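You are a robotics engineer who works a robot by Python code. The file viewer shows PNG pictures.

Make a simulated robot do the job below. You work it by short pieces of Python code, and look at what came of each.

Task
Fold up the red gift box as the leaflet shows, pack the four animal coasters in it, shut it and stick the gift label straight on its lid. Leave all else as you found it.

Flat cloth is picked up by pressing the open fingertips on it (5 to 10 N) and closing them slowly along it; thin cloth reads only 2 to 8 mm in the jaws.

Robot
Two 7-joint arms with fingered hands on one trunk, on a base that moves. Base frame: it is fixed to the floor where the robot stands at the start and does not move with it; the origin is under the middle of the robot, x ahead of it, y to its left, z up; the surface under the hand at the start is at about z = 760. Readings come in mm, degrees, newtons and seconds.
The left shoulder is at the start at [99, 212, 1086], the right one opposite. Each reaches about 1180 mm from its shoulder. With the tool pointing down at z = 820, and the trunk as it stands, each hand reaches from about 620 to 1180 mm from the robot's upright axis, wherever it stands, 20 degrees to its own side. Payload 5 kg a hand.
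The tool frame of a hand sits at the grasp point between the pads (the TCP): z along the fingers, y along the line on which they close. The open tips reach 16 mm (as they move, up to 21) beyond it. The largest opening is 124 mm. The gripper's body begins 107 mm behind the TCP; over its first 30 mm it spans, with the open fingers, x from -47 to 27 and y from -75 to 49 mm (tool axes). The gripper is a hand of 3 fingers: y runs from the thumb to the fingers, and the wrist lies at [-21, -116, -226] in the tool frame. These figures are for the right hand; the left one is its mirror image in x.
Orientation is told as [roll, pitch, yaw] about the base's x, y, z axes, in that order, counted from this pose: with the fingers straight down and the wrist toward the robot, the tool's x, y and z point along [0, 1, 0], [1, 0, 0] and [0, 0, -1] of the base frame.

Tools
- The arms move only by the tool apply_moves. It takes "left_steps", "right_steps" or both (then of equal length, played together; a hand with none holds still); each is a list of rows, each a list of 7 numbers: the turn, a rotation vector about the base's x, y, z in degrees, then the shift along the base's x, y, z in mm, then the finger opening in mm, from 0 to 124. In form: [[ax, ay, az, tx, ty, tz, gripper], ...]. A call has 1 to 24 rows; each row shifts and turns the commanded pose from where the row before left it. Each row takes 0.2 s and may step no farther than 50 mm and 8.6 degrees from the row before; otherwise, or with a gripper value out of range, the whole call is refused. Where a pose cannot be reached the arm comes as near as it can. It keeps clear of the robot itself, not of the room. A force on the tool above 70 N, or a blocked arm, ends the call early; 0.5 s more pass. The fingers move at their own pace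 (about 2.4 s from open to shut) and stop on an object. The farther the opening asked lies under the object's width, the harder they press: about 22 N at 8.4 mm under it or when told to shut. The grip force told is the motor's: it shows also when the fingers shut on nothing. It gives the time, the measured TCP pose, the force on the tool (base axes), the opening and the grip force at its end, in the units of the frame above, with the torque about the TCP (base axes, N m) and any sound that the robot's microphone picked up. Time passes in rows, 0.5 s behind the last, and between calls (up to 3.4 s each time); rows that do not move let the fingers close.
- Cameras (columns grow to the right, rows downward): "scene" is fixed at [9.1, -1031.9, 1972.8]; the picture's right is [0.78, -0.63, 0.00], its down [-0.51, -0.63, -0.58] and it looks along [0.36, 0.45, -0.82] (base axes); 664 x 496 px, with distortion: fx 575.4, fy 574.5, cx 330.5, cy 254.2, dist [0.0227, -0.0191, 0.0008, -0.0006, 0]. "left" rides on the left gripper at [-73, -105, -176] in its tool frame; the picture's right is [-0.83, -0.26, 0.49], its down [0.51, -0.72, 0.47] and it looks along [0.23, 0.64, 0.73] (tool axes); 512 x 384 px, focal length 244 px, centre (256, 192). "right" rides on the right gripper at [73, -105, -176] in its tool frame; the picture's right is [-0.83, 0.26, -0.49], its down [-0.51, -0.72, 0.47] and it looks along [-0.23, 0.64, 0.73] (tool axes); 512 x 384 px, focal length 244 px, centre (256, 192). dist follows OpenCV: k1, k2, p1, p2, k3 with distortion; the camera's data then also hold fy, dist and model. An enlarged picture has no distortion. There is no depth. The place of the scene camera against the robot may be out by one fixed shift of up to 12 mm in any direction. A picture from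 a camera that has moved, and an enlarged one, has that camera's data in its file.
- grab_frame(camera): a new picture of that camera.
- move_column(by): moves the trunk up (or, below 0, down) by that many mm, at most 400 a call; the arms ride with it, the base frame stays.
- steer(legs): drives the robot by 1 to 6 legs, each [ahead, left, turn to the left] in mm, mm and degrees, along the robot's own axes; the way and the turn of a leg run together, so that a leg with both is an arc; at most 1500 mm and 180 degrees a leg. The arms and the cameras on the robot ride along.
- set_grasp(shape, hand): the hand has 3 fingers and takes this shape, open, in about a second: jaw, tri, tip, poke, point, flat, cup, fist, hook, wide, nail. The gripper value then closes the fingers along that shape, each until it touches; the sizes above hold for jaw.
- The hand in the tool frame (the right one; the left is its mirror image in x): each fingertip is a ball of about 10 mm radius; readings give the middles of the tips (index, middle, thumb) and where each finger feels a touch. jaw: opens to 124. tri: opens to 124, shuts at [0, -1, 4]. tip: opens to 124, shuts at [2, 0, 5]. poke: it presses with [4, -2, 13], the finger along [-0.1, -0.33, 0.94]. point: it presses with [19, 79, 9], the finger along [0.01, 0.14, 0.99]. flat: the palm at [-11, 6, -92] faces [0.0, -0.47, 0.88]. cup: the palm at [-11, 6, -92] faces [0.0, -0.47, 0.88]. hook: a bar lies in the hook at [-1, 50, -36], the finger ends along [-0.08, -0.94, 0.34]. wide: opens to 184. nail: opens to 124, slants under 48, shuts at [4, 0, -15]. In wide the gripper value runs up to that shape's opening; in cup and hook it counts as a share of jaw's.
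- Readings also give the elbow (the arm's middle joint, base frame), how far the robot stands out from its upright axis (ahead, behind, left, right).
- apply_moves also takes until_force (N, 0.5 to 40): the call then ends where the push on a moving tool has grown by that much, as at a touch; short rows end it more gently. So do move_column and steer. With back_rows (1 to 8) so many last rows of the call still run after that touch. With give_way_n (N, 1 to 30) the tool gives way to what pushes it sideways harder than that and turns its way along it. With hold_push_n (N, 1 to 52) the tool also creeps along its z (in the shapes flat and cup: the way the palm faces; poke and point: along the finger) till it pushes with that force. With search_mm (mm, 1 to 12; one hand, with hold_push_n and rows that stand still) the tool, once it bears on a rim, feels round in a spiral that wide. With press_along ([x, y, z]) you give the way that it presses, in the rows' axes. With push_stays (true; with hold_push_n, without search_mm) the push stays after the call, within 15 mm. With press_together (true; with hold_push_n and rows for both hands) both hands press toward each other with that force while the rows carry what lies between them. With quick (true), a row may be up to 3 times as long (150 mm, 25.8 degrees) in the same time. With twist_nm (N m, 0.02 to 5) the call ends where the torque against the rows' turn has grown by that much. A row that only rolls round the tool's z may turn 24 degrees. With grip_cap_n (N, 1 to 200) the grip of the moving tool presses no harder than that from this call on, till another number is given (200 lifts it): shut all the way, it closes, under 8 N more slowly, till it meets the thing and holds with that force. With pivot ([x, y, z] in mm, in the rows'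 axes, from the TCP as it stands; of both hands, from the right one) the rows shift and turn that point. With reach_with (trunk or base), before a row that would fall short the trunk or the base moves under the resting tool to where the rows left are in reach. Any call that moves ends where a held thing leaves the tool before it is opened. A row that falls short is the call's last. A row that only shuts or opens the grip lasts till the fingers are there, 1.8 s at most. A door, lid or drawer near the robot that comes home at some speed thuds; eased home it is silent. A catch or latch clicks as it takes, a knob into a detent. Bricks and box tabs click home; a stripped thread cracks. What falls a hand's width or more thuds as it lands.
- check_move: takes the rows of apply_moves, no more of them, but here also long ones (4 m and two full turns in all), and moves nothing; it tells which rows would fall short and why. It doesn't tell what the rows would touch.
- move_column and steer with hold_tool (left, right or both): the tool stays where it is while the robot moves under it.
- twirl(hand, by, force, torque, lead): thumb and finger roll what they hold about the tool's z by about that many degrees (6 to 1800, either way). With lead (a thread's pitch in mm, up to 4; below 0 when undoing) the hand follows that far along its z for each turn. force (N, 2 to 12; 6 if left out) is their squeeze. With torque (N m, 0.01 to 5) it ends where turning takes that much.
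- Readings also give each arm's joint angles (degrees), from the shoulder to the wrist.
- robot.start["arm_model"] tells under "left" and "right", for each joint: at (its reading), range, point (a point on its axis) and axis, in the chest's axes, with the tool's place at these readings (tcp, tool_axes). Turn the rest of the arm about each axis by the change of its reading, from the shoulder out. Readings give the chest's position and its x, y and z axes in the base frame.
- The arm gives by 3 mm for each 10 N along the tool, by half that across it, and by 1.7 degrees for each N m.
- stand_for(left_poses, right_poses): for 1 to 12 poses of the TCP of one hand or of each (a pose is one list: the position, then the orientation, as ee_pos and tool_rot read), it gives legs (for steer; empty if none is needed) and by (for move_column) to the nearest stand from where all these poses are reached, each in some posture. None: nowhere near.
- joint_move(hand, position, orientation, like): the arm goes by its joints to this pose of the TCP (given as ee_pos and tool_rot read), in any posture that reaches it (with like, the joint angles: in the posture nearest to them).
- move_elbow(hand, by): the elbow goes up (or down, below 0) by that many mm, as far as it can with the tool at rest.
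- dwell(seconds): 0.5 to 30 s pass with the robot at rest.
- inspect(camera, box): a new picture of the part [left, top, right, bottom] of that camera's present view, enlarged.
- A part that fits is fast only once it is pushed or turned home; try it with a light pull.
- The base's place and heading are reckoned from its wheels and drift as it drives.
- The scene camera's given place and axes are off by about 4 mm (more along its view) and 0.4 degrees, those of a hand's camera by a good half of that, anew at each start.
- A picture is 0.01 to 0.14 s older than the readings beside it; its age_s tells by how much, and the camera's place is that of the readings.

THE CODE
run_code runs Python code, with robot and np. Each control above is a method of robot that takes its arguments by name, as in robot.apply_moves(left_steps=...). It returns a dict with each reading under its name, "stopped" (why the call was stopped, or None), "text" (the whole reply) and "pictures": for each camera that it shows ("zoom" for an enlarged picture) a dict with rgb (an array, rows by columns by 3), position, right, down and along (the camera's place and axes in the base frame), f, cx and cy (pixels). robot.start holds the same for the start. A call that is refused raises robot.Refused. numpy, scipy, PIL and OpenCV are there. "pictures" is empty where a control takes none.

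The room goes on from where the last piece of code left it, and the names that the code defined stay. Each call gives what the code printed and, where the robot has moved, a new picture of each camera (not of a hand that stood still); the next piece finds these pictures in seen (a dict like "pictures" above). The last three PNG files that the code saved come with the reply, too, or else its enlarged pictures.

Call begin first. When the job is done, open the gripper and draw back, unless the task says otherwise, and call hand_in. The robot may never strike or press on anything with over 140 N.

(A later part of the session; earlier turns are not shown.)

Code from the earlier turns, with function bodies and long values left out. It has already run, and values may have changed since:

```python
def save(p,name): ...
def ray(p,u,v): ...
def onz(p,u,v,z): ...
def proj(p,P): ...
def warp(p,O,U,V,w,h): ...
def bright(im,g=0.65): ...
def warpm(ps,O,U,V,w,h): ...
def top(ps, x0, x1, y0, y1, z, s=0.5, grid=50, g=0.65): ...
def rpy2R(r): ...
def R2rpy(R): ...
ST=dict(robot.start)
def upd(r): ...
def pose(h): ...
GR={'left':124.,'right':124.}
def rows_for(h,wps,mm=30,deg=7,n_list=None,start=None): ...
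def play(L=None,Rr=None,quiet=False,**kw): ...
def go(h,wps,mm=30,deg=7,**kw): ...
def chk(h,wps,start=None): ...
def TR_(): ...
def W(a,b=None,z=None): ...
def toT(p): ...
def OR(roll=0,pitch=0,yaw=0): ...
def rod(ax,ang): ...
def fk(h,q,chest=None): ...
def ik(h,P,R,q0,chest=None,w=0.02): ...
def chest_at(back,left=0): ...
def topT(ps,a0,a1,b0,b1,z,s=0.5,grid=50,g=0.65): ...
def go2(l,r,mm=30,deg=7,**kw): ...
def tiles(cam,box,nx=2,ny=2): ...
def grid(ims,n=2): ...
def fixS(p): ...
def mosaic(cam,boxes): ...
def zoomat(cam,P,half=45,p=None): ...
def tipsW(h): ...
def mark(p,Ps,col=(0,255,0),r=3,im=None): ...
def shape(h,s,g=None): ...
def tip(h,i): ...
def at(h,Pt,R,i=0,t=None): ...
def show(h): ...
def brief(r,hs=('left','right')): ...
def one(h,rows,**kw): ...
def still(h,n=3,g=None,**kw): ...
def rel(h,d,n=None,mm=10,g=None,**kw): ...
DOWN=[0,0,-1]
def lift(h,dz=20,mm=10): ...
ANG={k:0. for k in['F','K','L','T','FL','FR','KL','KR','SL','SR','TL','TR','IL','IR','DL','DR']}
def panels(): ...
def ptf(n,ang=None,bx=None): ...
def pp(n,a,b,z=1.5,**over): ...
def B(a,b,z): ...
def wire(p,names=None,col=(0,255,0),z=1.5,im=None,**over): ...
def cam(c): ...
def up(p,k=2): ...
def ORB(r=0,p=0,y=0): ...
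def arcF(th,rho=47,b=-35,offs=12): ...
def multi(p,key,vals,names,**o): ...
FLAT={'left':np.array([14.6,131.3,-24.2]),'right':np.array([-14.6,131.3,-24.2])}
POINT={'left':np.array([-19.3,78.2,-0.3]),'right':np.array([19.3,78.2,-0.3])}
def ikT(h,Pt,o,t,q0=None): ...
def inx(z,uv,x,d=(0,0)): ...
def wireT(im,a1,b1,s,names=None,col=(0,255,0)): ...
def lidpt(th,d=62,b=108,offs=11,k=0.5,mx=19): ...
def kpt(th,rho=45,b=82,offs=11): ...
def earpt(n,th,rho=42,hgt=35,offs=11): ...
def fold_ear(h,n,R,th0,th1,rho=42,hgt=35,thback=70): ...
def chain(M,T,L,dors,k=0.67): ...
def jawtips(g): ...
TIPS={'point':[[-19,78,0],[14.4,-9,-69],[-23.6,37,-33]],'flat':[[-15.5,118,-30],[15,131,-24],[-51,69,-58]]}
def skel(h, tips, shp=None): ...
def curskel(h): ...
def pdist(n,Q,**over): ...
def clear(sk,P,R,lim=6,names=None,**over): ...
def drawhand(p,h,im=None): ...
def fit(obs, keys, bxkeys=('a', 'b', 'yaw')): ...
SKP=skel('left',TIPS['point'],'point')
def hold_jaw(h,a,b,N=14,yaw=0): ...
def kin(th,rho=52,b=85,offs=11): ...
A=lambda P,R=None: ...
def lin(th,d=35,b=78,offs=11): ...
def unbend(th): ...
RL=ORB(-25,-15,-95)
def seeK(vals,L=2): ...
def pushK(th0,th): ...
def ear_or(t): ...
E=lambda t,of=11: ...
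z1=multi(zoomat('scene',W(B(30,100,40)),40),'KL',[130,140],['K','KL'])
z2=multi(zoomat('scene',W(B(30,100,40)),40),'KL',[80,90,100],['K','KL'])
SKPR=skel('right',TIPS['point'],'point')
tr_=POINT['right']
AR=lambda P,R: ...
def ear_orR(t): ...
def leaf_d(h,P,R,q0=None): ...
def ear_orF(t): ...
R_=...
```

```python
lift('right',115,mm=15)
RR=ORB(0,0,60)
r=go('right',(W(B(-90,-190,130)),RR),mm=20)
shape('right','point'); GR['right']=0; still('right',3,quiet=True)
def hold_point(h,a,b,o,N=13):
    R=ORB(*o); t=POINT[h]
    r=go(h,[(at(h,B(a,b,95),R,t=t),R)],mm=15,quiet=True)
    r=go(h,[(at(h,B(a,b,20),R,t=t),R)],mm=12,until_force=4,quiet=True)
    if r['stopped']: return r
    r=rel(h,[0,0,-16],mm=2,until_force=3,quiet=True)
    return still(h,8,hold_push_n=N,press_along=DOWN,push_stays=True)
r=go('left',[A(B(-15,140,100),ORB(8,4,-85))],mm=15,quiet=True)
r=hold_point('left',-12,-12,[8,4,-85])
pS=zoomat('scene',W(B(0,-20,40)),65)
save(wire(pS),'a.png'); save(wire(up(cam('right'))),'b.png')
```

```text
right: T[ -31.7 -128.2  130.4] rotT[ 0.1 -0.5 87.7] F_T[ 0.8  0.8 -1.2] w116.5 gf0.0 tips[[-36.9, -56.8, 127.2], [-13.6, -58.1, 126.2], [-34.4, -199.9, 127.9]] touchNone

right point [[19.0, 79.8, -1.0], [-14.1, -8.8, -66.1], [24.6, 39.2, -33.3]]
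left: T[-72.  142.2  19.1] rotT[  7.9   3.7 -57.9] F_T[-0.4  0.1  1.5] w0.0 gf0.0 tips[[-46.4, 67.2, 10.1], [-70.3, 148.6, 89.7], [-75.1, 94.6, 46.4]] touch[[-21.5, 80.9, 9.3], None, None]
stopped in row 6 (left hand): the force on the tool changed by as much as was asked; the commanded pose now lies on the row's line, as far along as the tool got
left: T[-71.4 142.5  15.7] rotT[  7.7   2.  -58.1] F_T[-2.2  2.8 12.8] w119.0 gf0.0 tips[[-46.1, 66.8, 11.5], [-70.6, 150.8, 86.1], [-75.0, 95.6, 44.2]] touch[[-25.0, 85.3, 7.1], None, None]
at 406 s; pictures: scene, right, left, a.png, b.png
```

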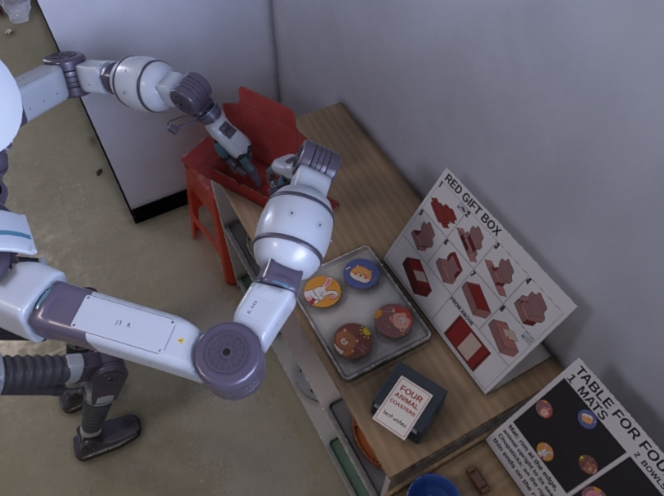

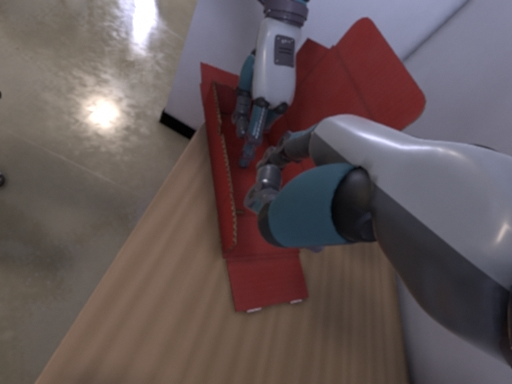

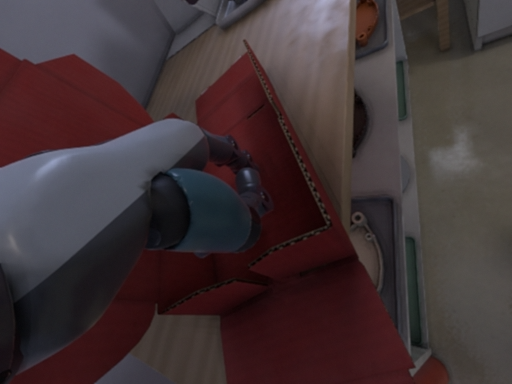

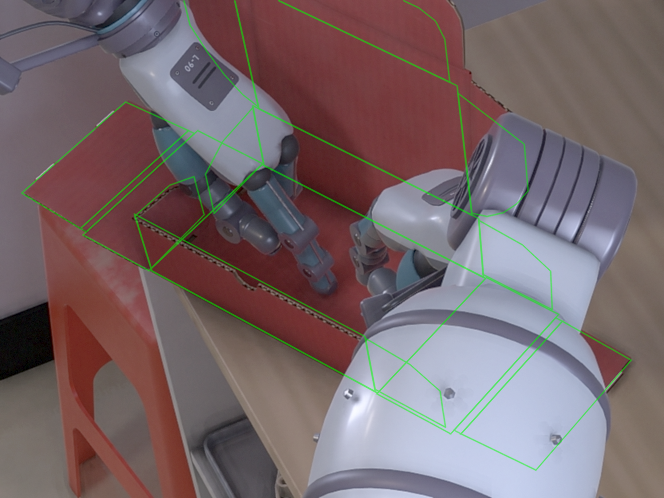

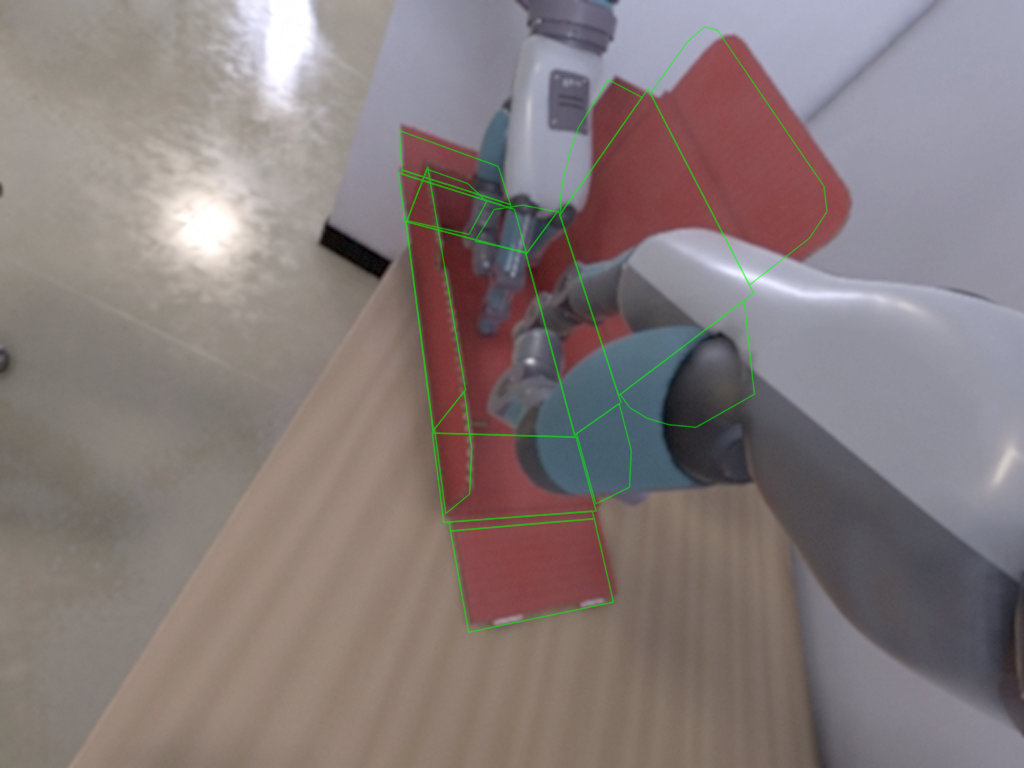

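```python
ANG.update(F=86,K=90,L=0)
ER=lambda n,t,of=11,hg=23:AR(earpt(n,t,49,hg,of),ORB(*(ear_orF if n=='FR' else ear_orR)(t)))
r=go('right',[ER('FR',0,28,100)],mm=15,quiet=True)
r=go('right',[ER('FR',0,24)],mm=10,until_force=3,quiet=True)
r=go('right',[ER('FR',t) for t in(0,15,30,45,60,75,90,105,120,135)],mm=5,until_force=3.5)
z1=multi(up(cam('left'),1.3),'FR',[130,140],['F','FR'])
if not r['stopped']:
    r=go('right',[ER('FR',t) for t in(120,105,90)]+[ER('FR',85,22),AR(earpt('FR',85,49,23,45)+[0,0,65],ORB(0,0,75))],mm=7)
z2=multi(up(cam('left'),1.3),'FR',[80,90,100],['F','FR']);z3=multi(up(cam('right'),1.3),'FR',[80,90,100],['F','FR'])
save(grid([z1,z2,z3]),'a.png')
```

```text
right: T[ 12.9 -68.2  24.9] rotT[  9.    2.9 107. ] F_T[ 0.9 -1.4 -0.1] w119.1 gf0.0 tips[[-26.4, -0.2, 23.5], [36.9, -66.8, 93.4], [-15.4, -36.0, 59.2]] touch[[23.9, 83.7, 7.5], None, None]

right: T[  44.  -136.    92.5] rotT[  0.3   0.2 102.6] F_T[ 0.2 -0.3 -0.4] w119.1 gf0.0 tips[[8.8, -64.7, 91.6], [58.4, -142.0, 163.4], [13.4, -104.5, 125.5]] touchNone
at 423 s; pictures: scene, right, left, a.png
```

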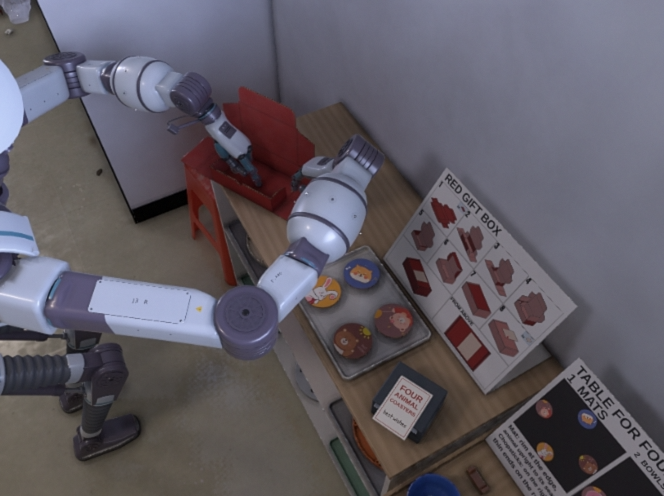

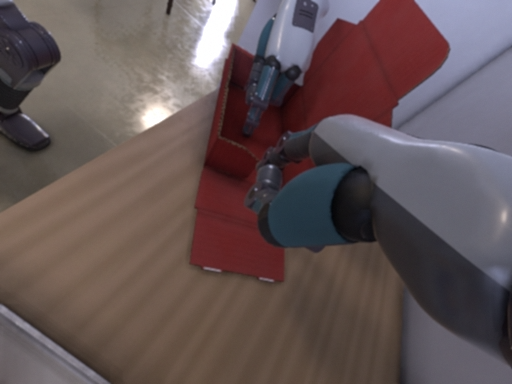

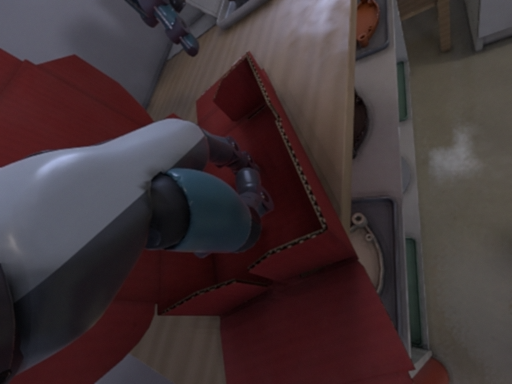

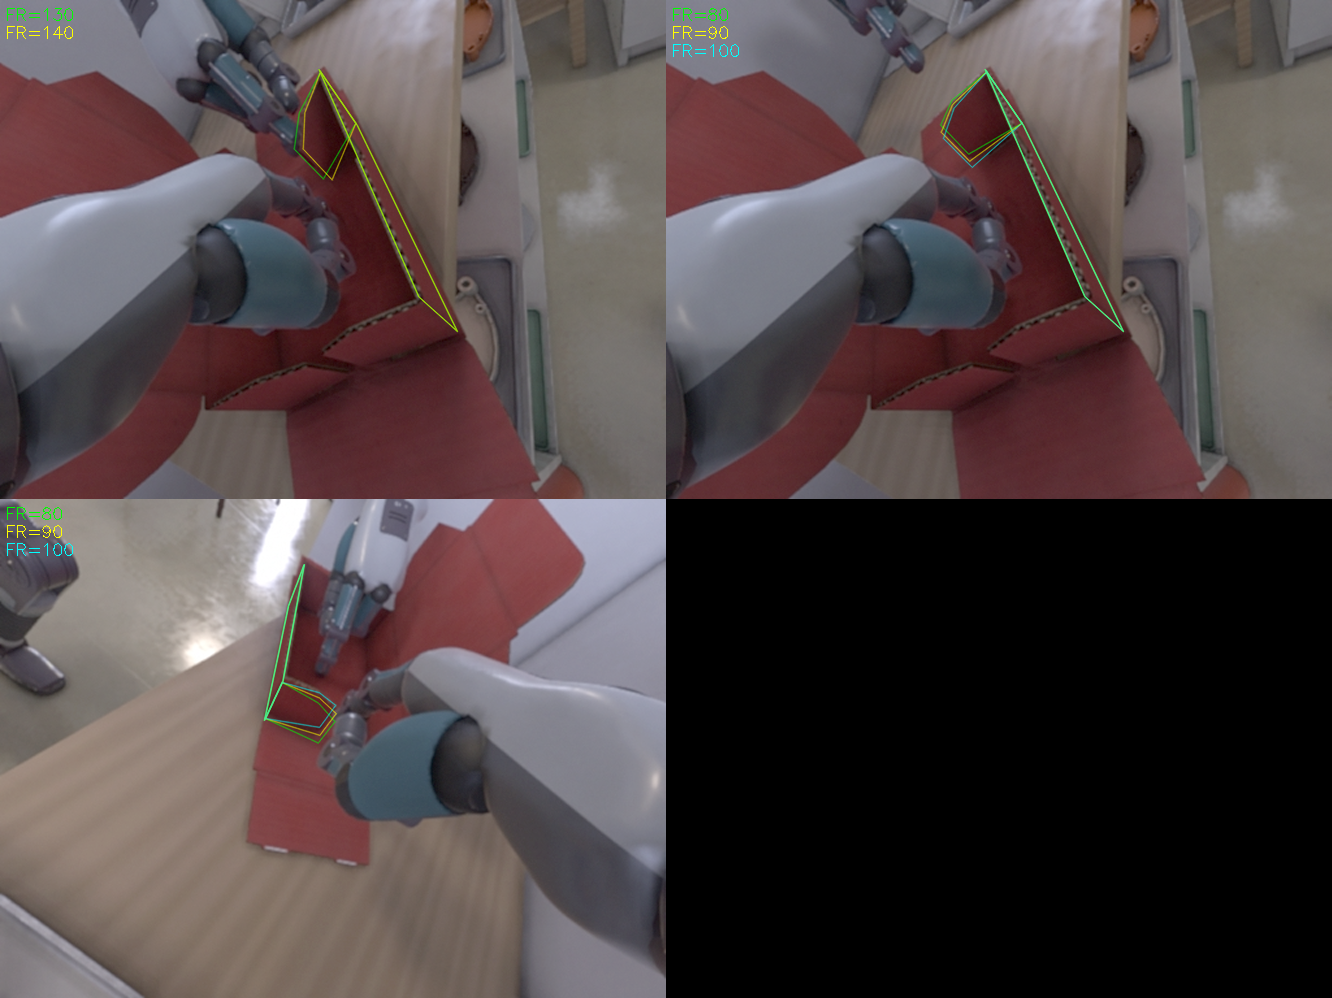

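```python
ANG.update(FR=90)
wp=[AR(B(10,-184,50),ORB(0,-2,68)),AR(B(60,-184,35),ORB(6,-2,68)),AR(B(88,-182,28),ORB(12,-2,68)),AR(earpt('KR',0,49,23,22),ORB(14,-2,70))]
for w in wp: print(clear(SKPR,*w,12),leaf_d('right',*w))
r=go('right',wp[:2],mm=12,until_force=3)
def armleaf(h):
    _,_,pts=fk(h,ST[h+'_joint angles']); el=toT(pts[3]);wr=toT(pts[5]); seg=np.linspace(wr,el,12); rad=np.interp(np.linspace(0,1,12),[0,.2,.35,.6,.75,1],[60,60,92,92,60,65])
    Lf=np.array([[140+142*f,b,264*f] for f in np.linspace(0,1,10) for b in np.linspace(-308,-735,15)])
    return round((np.linalg.norm(seg[:,None]-Lf[None],axis=2)-rad[:,None]).min()),wr.round(0),el.round(0)
print(armleaf('right'))
```

```text
{} (0, 34, 96, array([ 112., -274.,  268.]), array([-285., -464.,  218.]))
{'idx3-KR': 8} (0, 28, 42, array([ 180., -248.,  248.]), array([-240., -388.,  227.]))
{} (0, 21, 25, array([ 226., -231.,  233.]), array([-210., -308.,  242.]))
{'idx3-KR': 11} (0, 20, 52, array([ 227., -201.,  225.]), array([-207., -291.,  239.]))
right: T[ 124.7 -129.7   29.1] rotT[ 5.8 -2.  95.3] F_T[ 0.4 -0.7 -0.1] w119.1 gf0.1 tips[[99.0, -54.5, 33.0], [145.2, -139.4, 98.0], [101.8, -95.6, 65.5]] touchNone

(41, array([ 179., -249.,  247.]), array([-240., -392.,  255.]))
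at 428 s; pictures: scene, right
```

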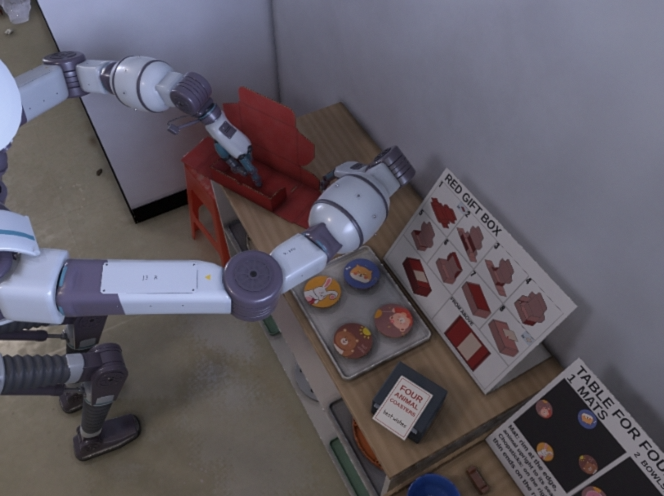

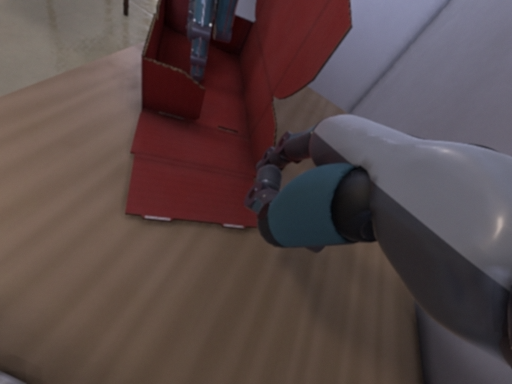

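```python
def ear_orR(t): return [np.interp(t,[0,45,90,138],[14,12,-2,-14]),np.interp(t,[0,45,90,138],[-2,-2,0,3]),np.interp(t,[0,45,90,138],[70,72,68,65])]
wp=[AR(B(86,-182,28),ORB(5,-2,66)),AR(earpt('KR',0,49,23,20),ORB(12,-2,70))]
for w in wp: print(clear(SKPR,*w,12),leaf_d('right',*w))
r=go('right',wp,mm=8,until_force=2.5); print(armleaf('right'))
if not r['stopped']:
    r=go('right',[ER('KR',t) for t in(0,15,30,45,60)],mm=5,until_force=3)
save(wire(up(cam('right'),1.5),['K','KR','F','FR'],KR=60),'a.png')
```

```text
{} (0, 29, 39, array([ 191., -238.,  242.]), array([-233., -363.,  226.]))
{'idx3-KR': 9, 'idx2-KR': 11} (0, 22, 53, array([ 218., -203.,  228.]), array([-213., -306.,  238.]))
right: T[133.1 -89.4  18.1] rotT[11.9 -2.  97.7] F_T[0.3 0.3 0. ] w119.1 gf0.0 tips[[104.5, -15.5, 24.0], [161.1, -97.3, 84.6], [112.6, -55.9, 56.4]] touchNone

(54, array([ 216., -202.,  230.]), array([-212., -313.,  254.]))
right: T[  78.1 -105.    18.4] rotT[ 7.4 -1.4 98. ] F_T[ 1.6 -0.5 -0.3] w119.1 gf0.1 tips[[49.2, -31.4, 23.1], [100.8, -112.8, 86.9], [54.5, -71.6, 55.0]] touch[[26.3, 84.2, 2.3], None, None]
at 434 s; pictures: scene, right, left, a.png
```

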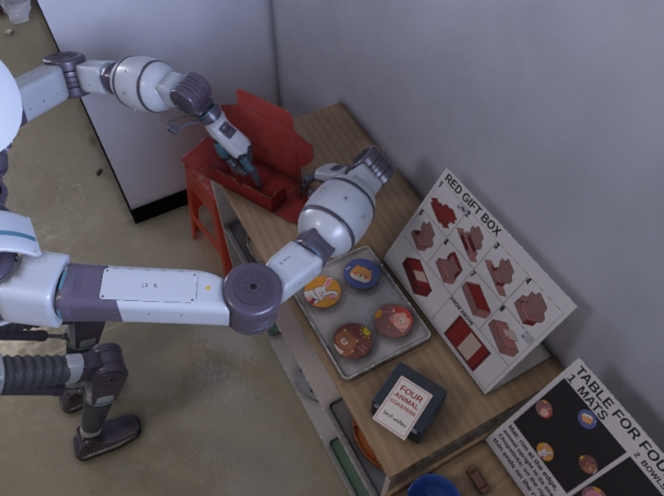

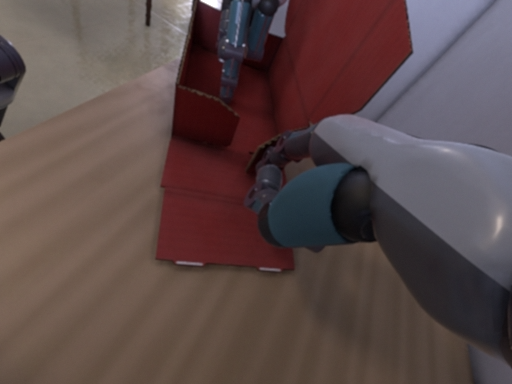

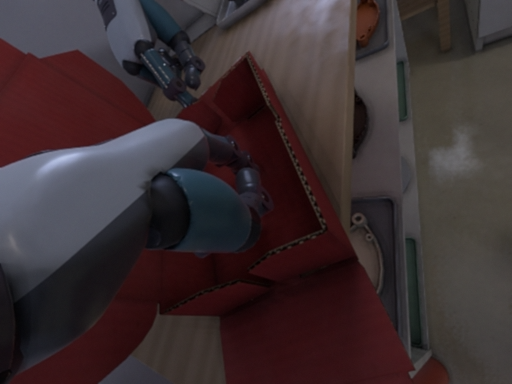

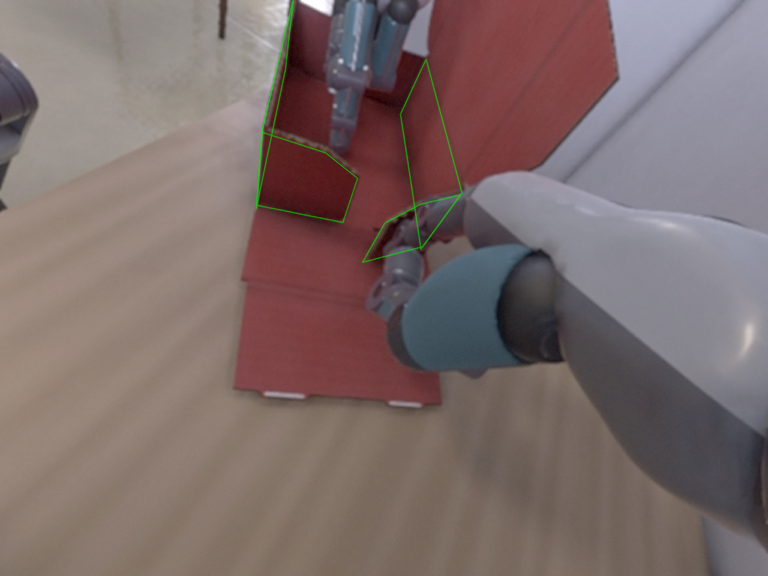

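```python
r=go('right',[ER('KR',t) for t in(75,90,105,120,135)],mm=5,until_force=4)
if not r['stopped']:
    r=go('right',[ER('KR',t) for t in(120,105,90)]+[ER('KR',85,22),AR(earpt('KR',85,49,23,45)+[0,0,65],ORB(0,0,68)),AR(B(-40,-220,150),ORB(0,10,50))],mm=8)
ANG.update(KR=90)
pR=zoomat('right',W(B(0,-90,30)),80)
save(grid([wire(pR,['K','KR','F','FR','B']),pR]),'a.png')
```

```text
right: T[ 37.2 -49.7  27.3] rotT[-13.    2.7  93. ] F_T[0.3 0.2 0.5] w119.1 gf0.1 tips[[14.3, 26.0, 19.6], [33.7, -55.7, 99.5], [5.3, -12.8, 52.5]] touch[[14.0, 86.0, -0.6], None, None]

right: T[  27.2 -214.1  163.6] rotT[-0.4 10.  77.4] F_T[-0.2 -1.1 -0.2] w119.1 gf0.1 tips[[26.3, -134.8, 149.7], [39.6, -213.5, 235.1], [13.7, -167.6, 189.5]] touchNone
at 445 s; pictures: scene, right, a.png
```

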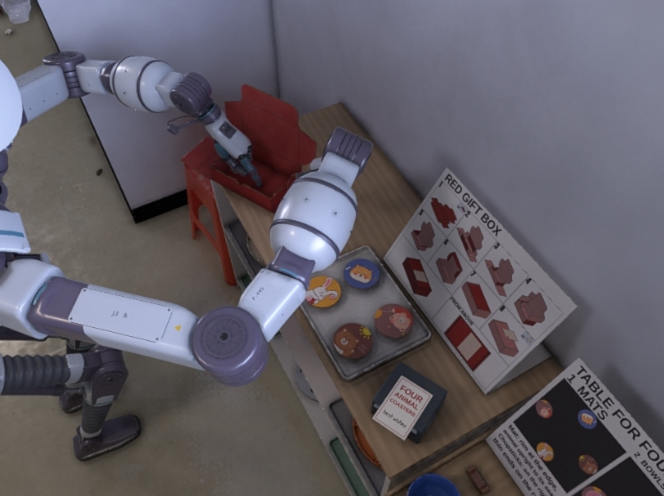

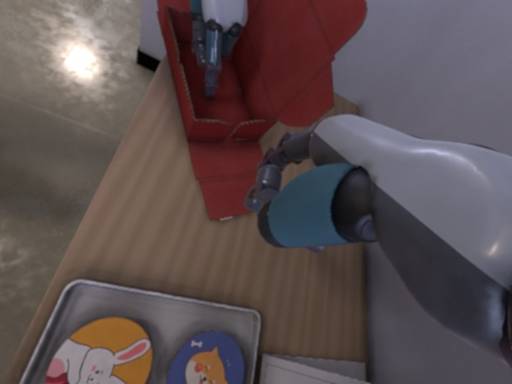

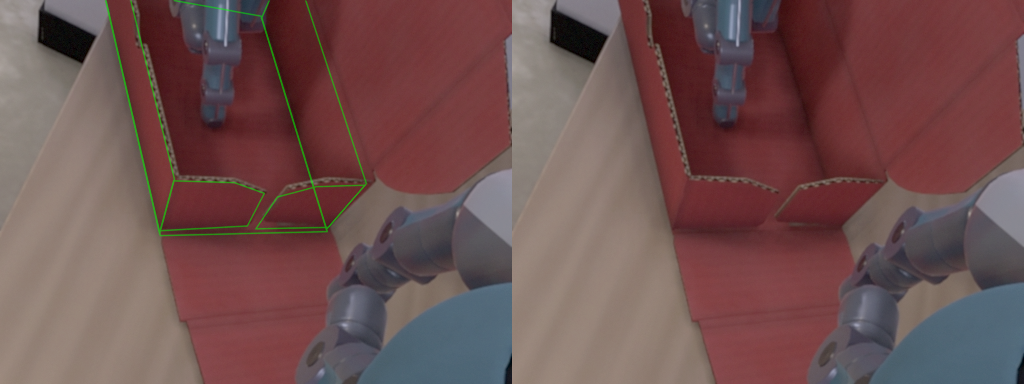

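```python
ANG.update(K=88)
lift('left',100,mm=12)
r=go('left',[A(B(-20,200,120),ORB(0,0,-85)),A(B(-10,330,100),ORB(0,-10,-90))],mm=20,quiet=True)
shape('right','jaw',124); still('right',3,quiet=True)
RR=ORB(0,-15,0)
r=go('right',[(at('right',B(-50,-130,150),ORB(0,-10,20)),ORB(0,-10,20)),(at('right',B(-15,-13,125),RR),RR)],mm=20,quiet=True)
r=hold_jaw('right',-15,-25)
shape('left','flat',124); still('left',4,quiet=True)
SKF=skel('left',TIPS['flat']); tf=FLAT['left']
RL=ORB(0,-10,-90)
AF=lambda P,R=None:(at('left',P,RL if R is None else R,t=tf),RL if R is None else R)
def sang(th,d,n='L'): return {'S'+n:th,'T'+n:d,'I'+n:d}
def spt(th,d,s=42,a=0,offs=11,n='L'): return pp('I'+n,a,(177+s)*(1 if n=='L' else -1),1.5-offs,**sang(th,d,n))
for th,d in((15,5),(30,10),(50,14),(70,14),(90,14),(90,30),(90,45)): print(th,d,spt(th,d),clear(SKF,*AF(spt(th,d)),10,**sang(th,d)))
wp=[AF(B(0,300,-38)),AF(B(-3,226,-38)),AF(B(-3,226,15))]
print(chk('left',wp+[AF(spt(50,14)),AF(spt(90,30))]))
save(grid([wire(zoomat('scene',W(B(0,60,40)),60)),wire(up(cam('left'),1.3)),wire(up(cam('right'),1.3))]),'a.png')
```

```text
right jaw [[9.2, 71.6, 3.7], [-16.1, 70.9, 5.2], [-0.4, -71.6, 2.1]]
right: T[-107.    23.6   -2. ] rotT[ -0.3 -15.2  27.5] F_T[-0.5 -0.3  1.3] w118.1 gf0.0 tips[[-49.1, 64.1, 13.2], [-37.4, 42.6, 12.6], [-167.6, -8.5, -22.8]] touch[None, [-10.0, 75.6, 16.4], None]
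stopped in row 6 (right hand): the force on the tool changed by as much as was asked; the commanded pose now lies on the row's line, as far along as the tool got
right: T[-109.    24.7   -5.4] rotT[ -0.2 -16.9  27.4] F_T[-1.8 -1.9 13.2] w117.5 gf0.0 tips[[-51.6, 63.3, 11.2], [-39.3, 42.9, 11.7], [-169.1, -6.9, -28.2]] touch[[8.6, 67.6, 12.6], [-13.4, 75.6, 15.5], None]

left flat [[-16.3, 119.1, -30.9], [15.0, 131.2, -24.3], [-51.1, 69.3, -58.5]]
15 5 [-141.8  274.3   28.2] {'mid2-IL': -3, 'mid3-IL': -3, 'idx3-IL': 0, 'idx2-IL': 3}
30 10 [-134.9  261.2   63. ] {'mid3-IL': 0, 'mid2-IL': 6, 'idx3-IL': 9}
50 14 [-120.   232.4   95.5] {'mid3-IL': 0}
70 14 [-103.3  200.5  111.7] {'mid3-IL': 0}
90 14 [-85.2 165.6 114.6] {'mid3-IL': 0}
90 30 [-74.8 145.7 102.2] {'mid3-IL': 0, 'idx3-IL': 10}
90 45 [-69.1 134.7  81.7] {'mid3-IL': 0, 'idx3-IL': 3, 'mid2-IL': 9}
every row is in reach
left fingertips at the last pose, as now bent (base frame): [[479.0, 39.0, 866.0], [513.0, 35.0, 861.0], [430.0, 80.0, 884.0]]
at 471 s; pictures: scene, right, left, a.png
```

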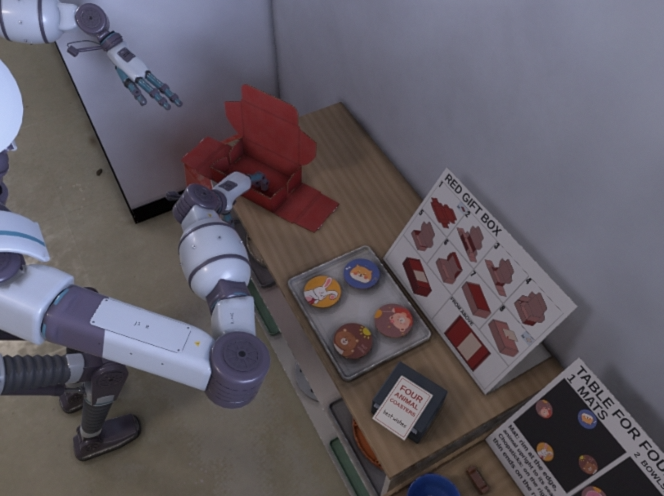

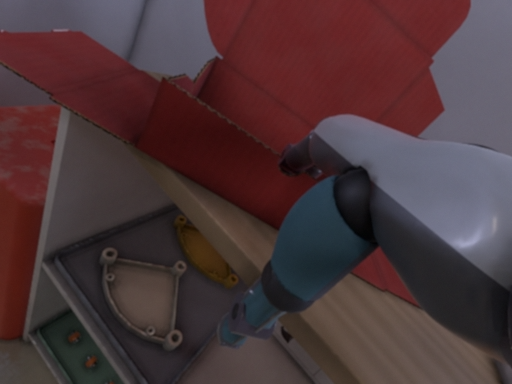

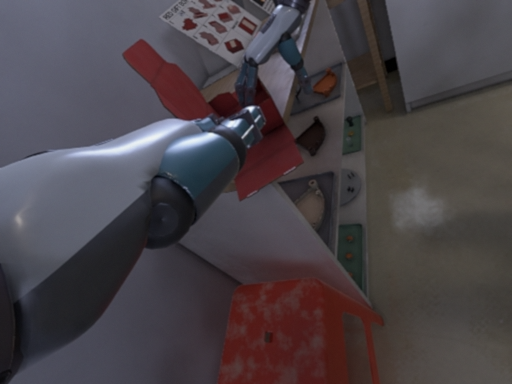

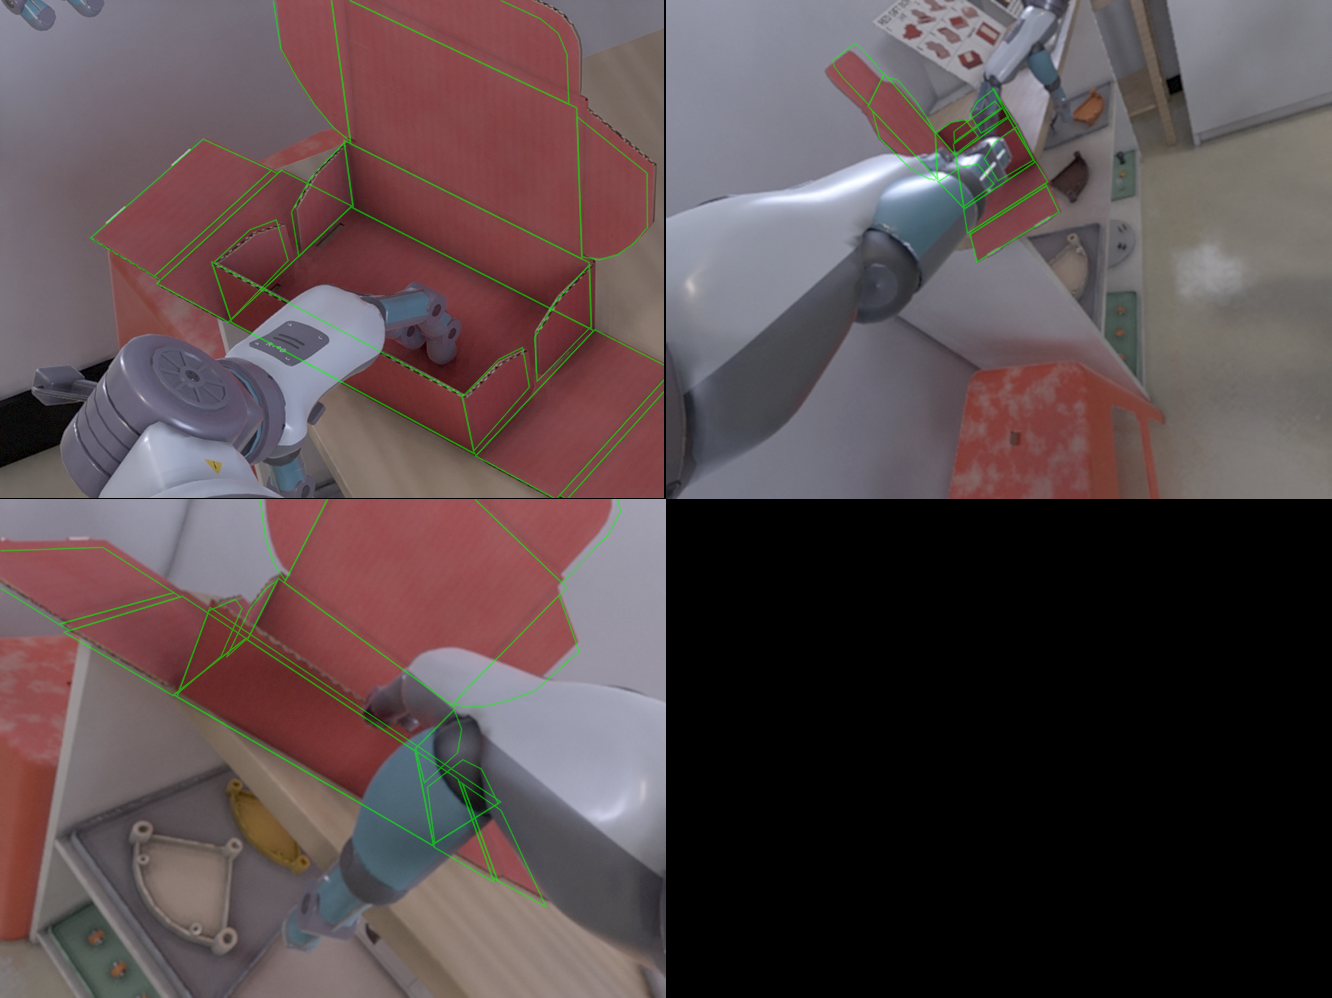

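```python
ANG.update(FL=94,KL=94)
r=go('left',wp[:1],mm=20,quiet=True)
r=go('left',wp[1:2],mm=8,until_force=3)
if not r['stopped']:
    r=go('left',wp[2:3]+[AF(spt(th,d)) for th,d in((15,5),(30,10),(45,13),(60,14),(75,14),(90,14))],mm=6,until_force=5)
o=sang(90,14); nm=['B','SL','TL','IL','FL','KL']
save(grid([wire(zoomat('scene',W(B(0,90,60)),45),nm,**o),wire(up(cam('left'),1.3),nm,**o),wire(zoomat('right',W(B(0,106,60)),80),nm,**o)]),'a.png')
```

```text
left: T[-220.8  383.8  -85.9] rotT[  0.   -9.9 -62.4] F_T[ 0.2 -0.6  0. ] w0.0 gf0.1 tips[[-183.3, 277.0, -35.0], [-149.5, 279.9, -39.4], [-239.1, 308.6, -16.4]] touchNone

left: T[-155.2  271.6   67. ] rotT[  0.  -10.3 -62.7] F_T[-0.4  2.1  0.6] w0.0 gf0.1 tips[[-118.5, 164.9, 118.7], [-85.3, 168.8, 112.1], [-174.2, 196.9, 136.9]] touch[None, [13.2, 140.1, -20.2], None]
at 490 s; pictures: scene, left, a.png
```

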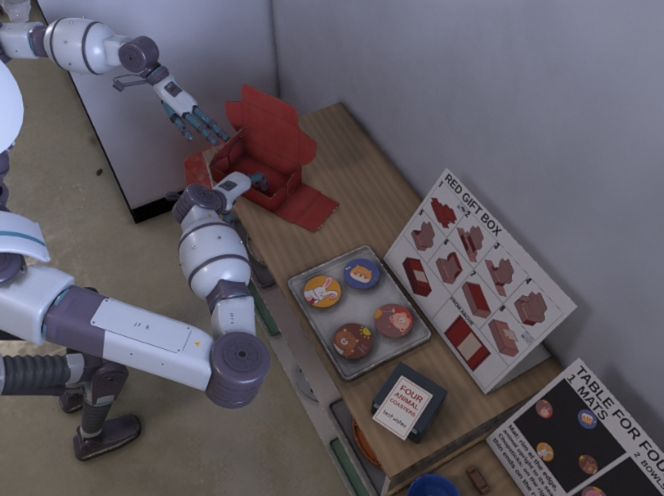

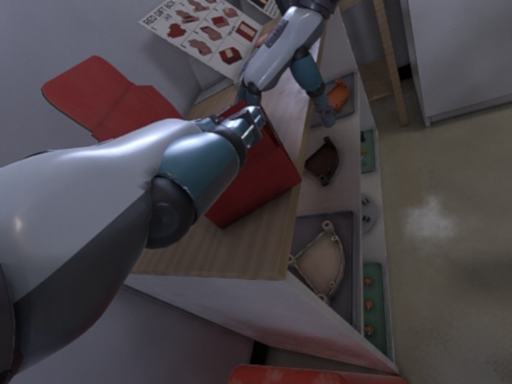

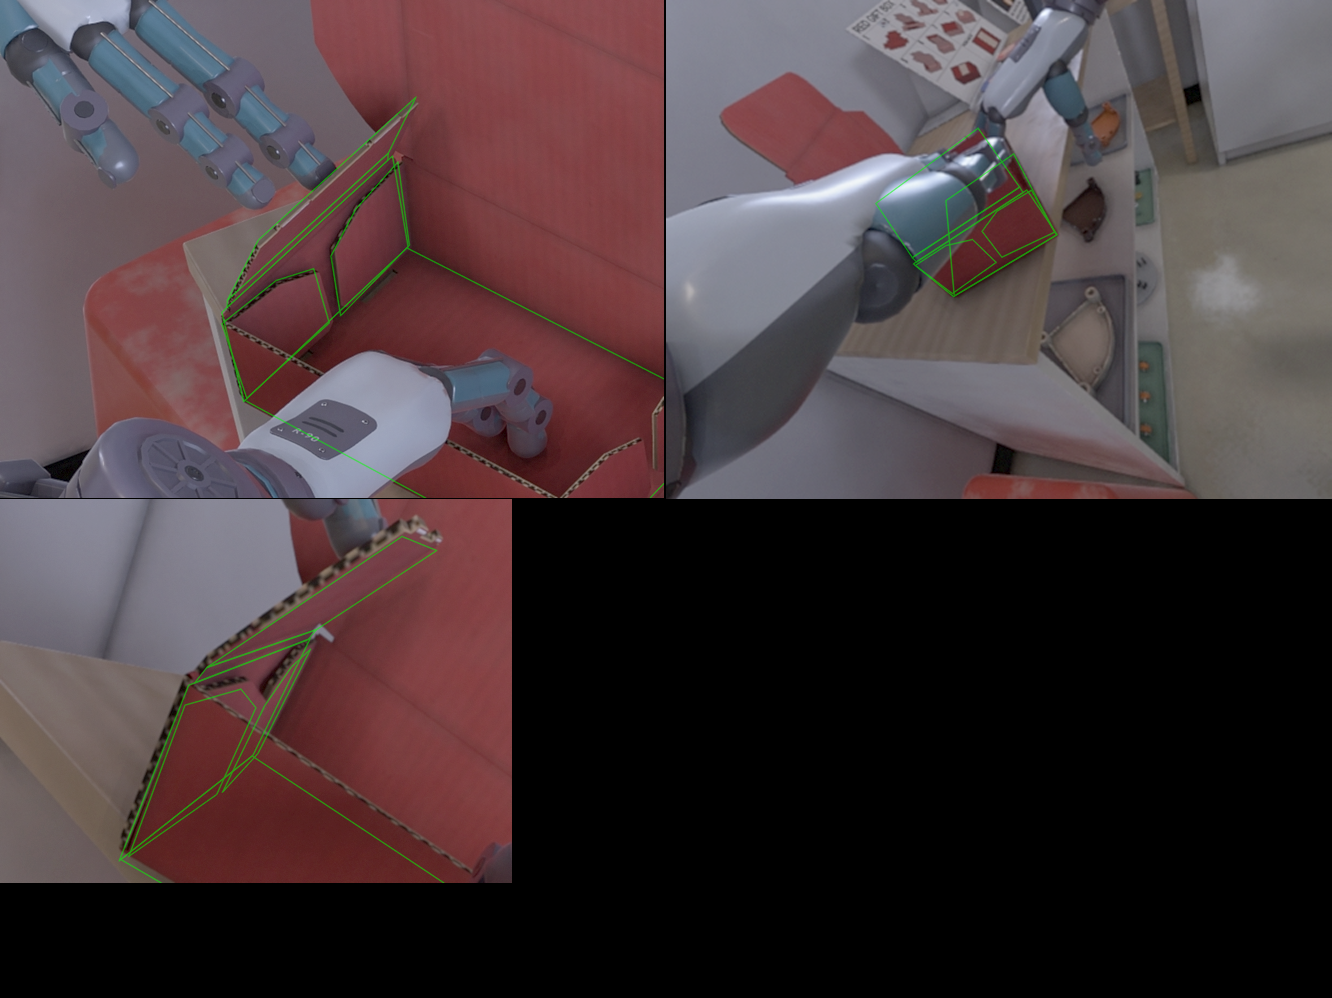

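```python
R2=ORB(0,5,-90)
r=go('left',[AF(spt(90,24,s=44),ORB(0,-5,-90)),AF(spt(90,34,s=44),ORB(0,0,-90)),AF(spt(90,44,s=44),R2),AF(spt(90,52,s=44),ORB(0,10,-90))],mm=5,until_force=6)
o=sang(90,50)
z1=wire(zoomat('scene',W(B(0,90,60)),45),nm,**o); z2=wire(zoomat('right',W(B(0,106,60)),80),nm,**o)
if not r['stopped']:
    r=go('left',[AF(spt(90,40,s=44),R2),AF(B(0,100,125),ORB(0,0,-90)),AF(B(0,160,135),ORB(0,0,-90)),AF(B(0,215,140),ORB(0,0,-90))],mm=8)
o=sang(55,20)
z3=wire(zoomat('scene',W(B(0,110,60)),45),nm,**o); z4=wire(zoomat('right',W(B(0,126,60)),80),nm,**o)
save(grid([z1,z2,z3,z4]),'a.png')
```

```text
left: T[-143.1  240.5   71.7] rotT[  0.2   9.9 -62.3] F_T[ 0.5 -0.2  2.3] w0.0 gf0.0 tips[[-100.6, 124.3, 81.6], [-67.0, 128.7, 73.4], [-152.1, 147.3, 117.2]] touch[None, [14.6, 133.1, -16.9], None]

left: T[-213.8  381.9  113.7] rotT[ -0.1   0.2 -62.5] F_T[ 0.2 -0.7 -0.2] w0.0 gf0.0 tips[[-173.2, 268.7, 144.2], [-139.5, 272.3, 137.1], [-226.9, 296.7, 172.0]] touchNone
at 501 s; pictures: scene, left, a.png
```

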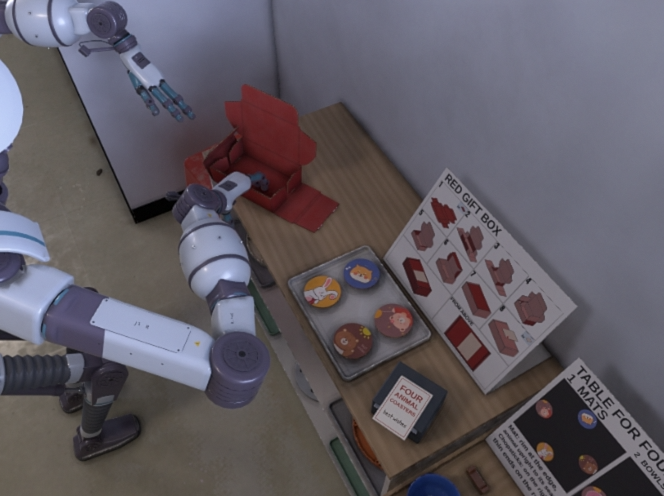

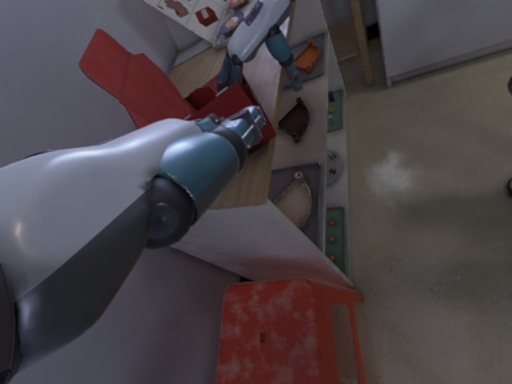

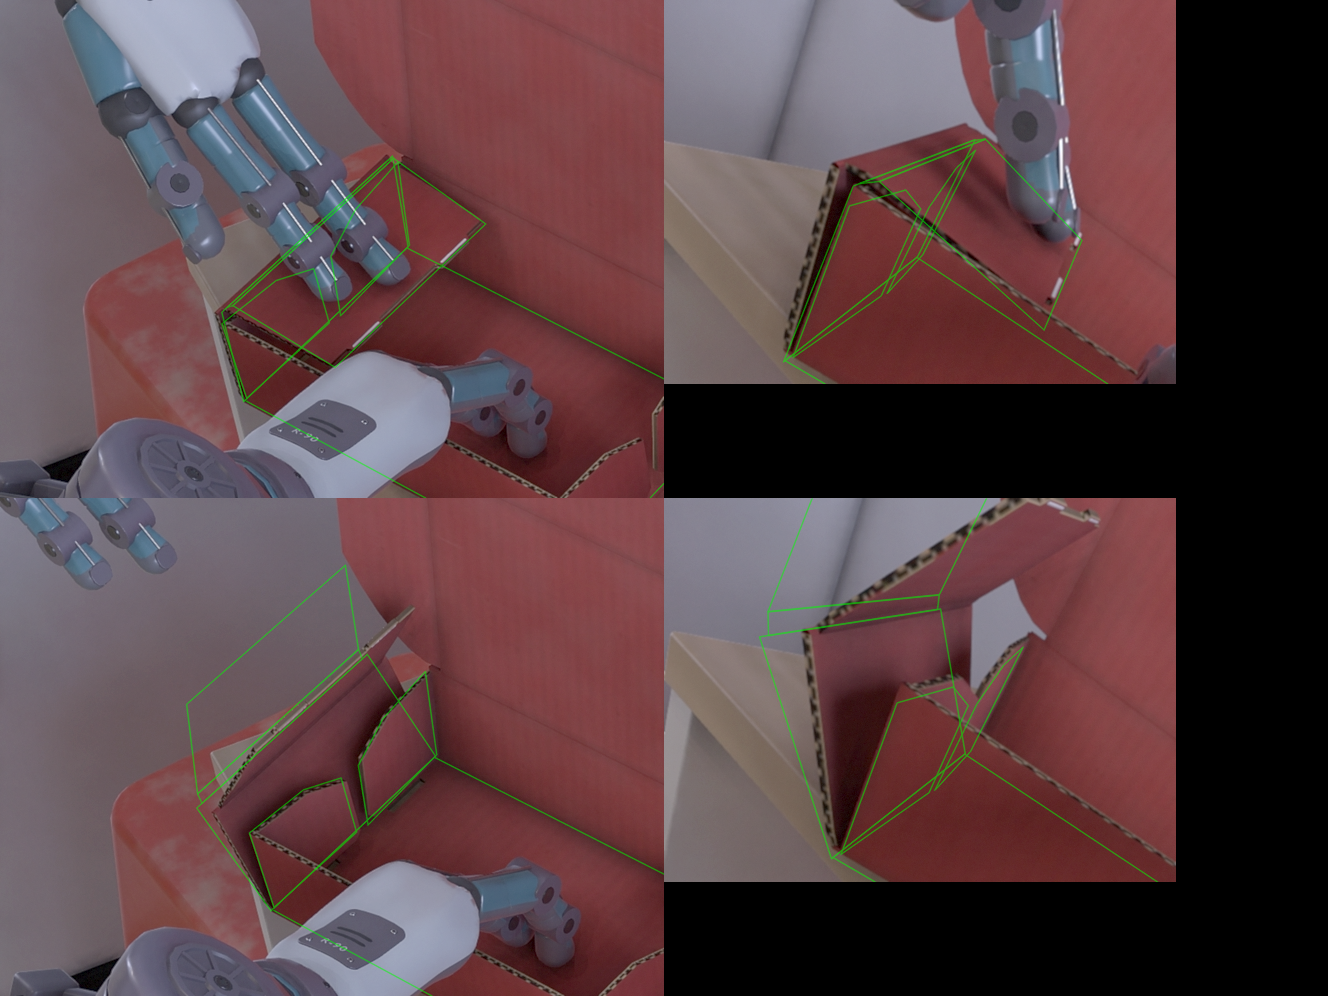

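```python
ANG.update(sang(65,27))
shape('left','jaw',60); still('left',3,quiet=True); print(ST['left_fingertips'])
def toB(P):
    R,t=ptf('B'); return (np.array(P)-t)@R
def pinchpose(h,Pf,Pt,a=-5,yawoff=0):
    # Pf,Pt = (|b|,z) of finger and thumb tip centres
    sg=1 if h=='left' else -1
    d=np.array(Pf,float)-np.array(Pt,float); g=np.linalg.norm(d)-20.5; pit=-np.degrees(np.arctan2(d[1],-d[0]))
    R=ORB(0,pit,-90*sg); m=(np.array(Pf)+np.array(Pt))/2
    return (W(B(a,sg*m[0],m[1]))-R@np.array([0,-0.4,4.5]),R,round(float(g),1))
def fpt(th,d,s=46,offs=11,n='L'):
    p=toB(spt(th,d,s,0,offs,n)); return np.array([abs(p[1]),p[2]])
def rollplan(h,n):
    pl=[]
    for th,d,of,Pt in((65,27,30,None),(65,27,11,None),(78,27,11,None),(90,30,11,None),(90,38,11,(122,52)),(90,45,11,(118,46)),(90,54,11,(117,43)),(90,63,11,(117,39)),(90,72,11,(117,34)),(90,80,11,(117,28)),(90,86,11,(117,25))):
        Pf=fpt(th,d,46,of,n)
        if Pt is None: Pt=Pf+80.5*np.array([np.cos(np.radians(33)),-np.sin(np.radians(33))])
        pl.append((th,d,Pf,np.array(Pt),pinchpose(h,Pf,Pt)))
    return pl
PL=rollplan('left','L')
for th,d,Pf,Pt,w in PL:
    print(th,d,Pf,Pt,w[2],R2rpy(TR_().T@w[1]),clear(skel('left',jawtips(w[2])),w[0],w[1],8,**sang(th,d)))
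print(chk('left',[w[:2] for *_,w in PL]))
```

```text
left jaw [[-9.0, 39.9, 4.9], [14.7, 39.2, 5.5], [0.5, -40.6, 5.1]]
[[-9.0, 39.9, 4.9], [14.7, 39.2, 5.5], [0.5, -40.6, 5.1]]
65 27 [137.2 121.2] [204.7  77.3] 60.0 [ -0.  -33.  -62.5] {}
65 27 [120.6 112. ] [188.1  68.1] 60.0 [ -0.  -33.  -62.5] {'mid3-IL': -1, 'idx3-IL': 0, 'mid2-IL': 6}
78 27 [ 95.4 112.4] [162.9  68.6] 60.0 [ -0.  -33.  -62.5] {'mid3-IL': -1, 'idx3-IL': 0}
90 30 [ 68.7 104.2] [136.2  60.4] 60.0 [  0.  -33.  -62.5] {'idx3-IL': -1, 'mid3-IL': 0}
90 38 [60.3 93. ] [122  52] 53.6 [  0.  -33.6 -62.5] {'idx3-IL': -1, 'mid3-IL': 0, 'thb3-SL': 5}
90 45 [55.8 81.7] [118  46] 51.3 [  0.  -29.9 -62.5] {'idx3-IL': -1, 'mid3-IL': 0, 'thb3-SL': 1, 'thb3-FL': 7}
90 54 [54.  66.3] [117  43] 46.7 [  0.  -20.3 -62.5] {'idx3-IL': -1, 'thb3-SL': 0, 'mid3-IL': 0, 'thb3-FL': 6}
90 63 [57.  51.1] [117  39] 40.7 [  0.  -11.4 -62.5] {'idx3-IL': -1, 'thb3-SL': 0, 'mid3-IL': 0, 'thb3-FL': 6}
90 72 [64.4 37.6] [117  34] 32.3 [ -0.   -3.9 -62.5] {'thb3-SL': -1, 'idx3-IL': -1, 'mid3-IL': 0, 'thb3-FL': 6, 'thb2-SL': 6, 'thb2-TL': 7, 'thb3-TL': 7}
90 80 [74.  28.1] [117  28] 22.5 [  0.   -0.1 -62.5] {'thb3-SL': -1, 'idx3-IL': 0, 'mid3-IL': 0, 'thb2-SL': 4, 'thb2-TL': 5, 'thb3-FL': 6, 'thb3-TL': 7}
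90 86 [82.7 22.9] [117  25] 13.8 [  0.    3.5 -62.5] {'thb3-SL': -1, 'idx3-IL': 0, 'mid3-IL': 0, 'thb2-SL': 1, 'thb2-TL': 2, 'thb3-FL': 6, 'idx3-FL': 6, 'mid3-KL': 6, 'thb3-TL': 6, 'thb2-FL': 7, 'thb2-IL': 7}
every row is in reach
left fingertips at the last pose, as now bent (base frame): [[503.0, 21.0, 781.0], [526.0, 28.0, 781.0], [488.0, 101.0, 787.0]]
at 507 s; pictures: scene, left
```

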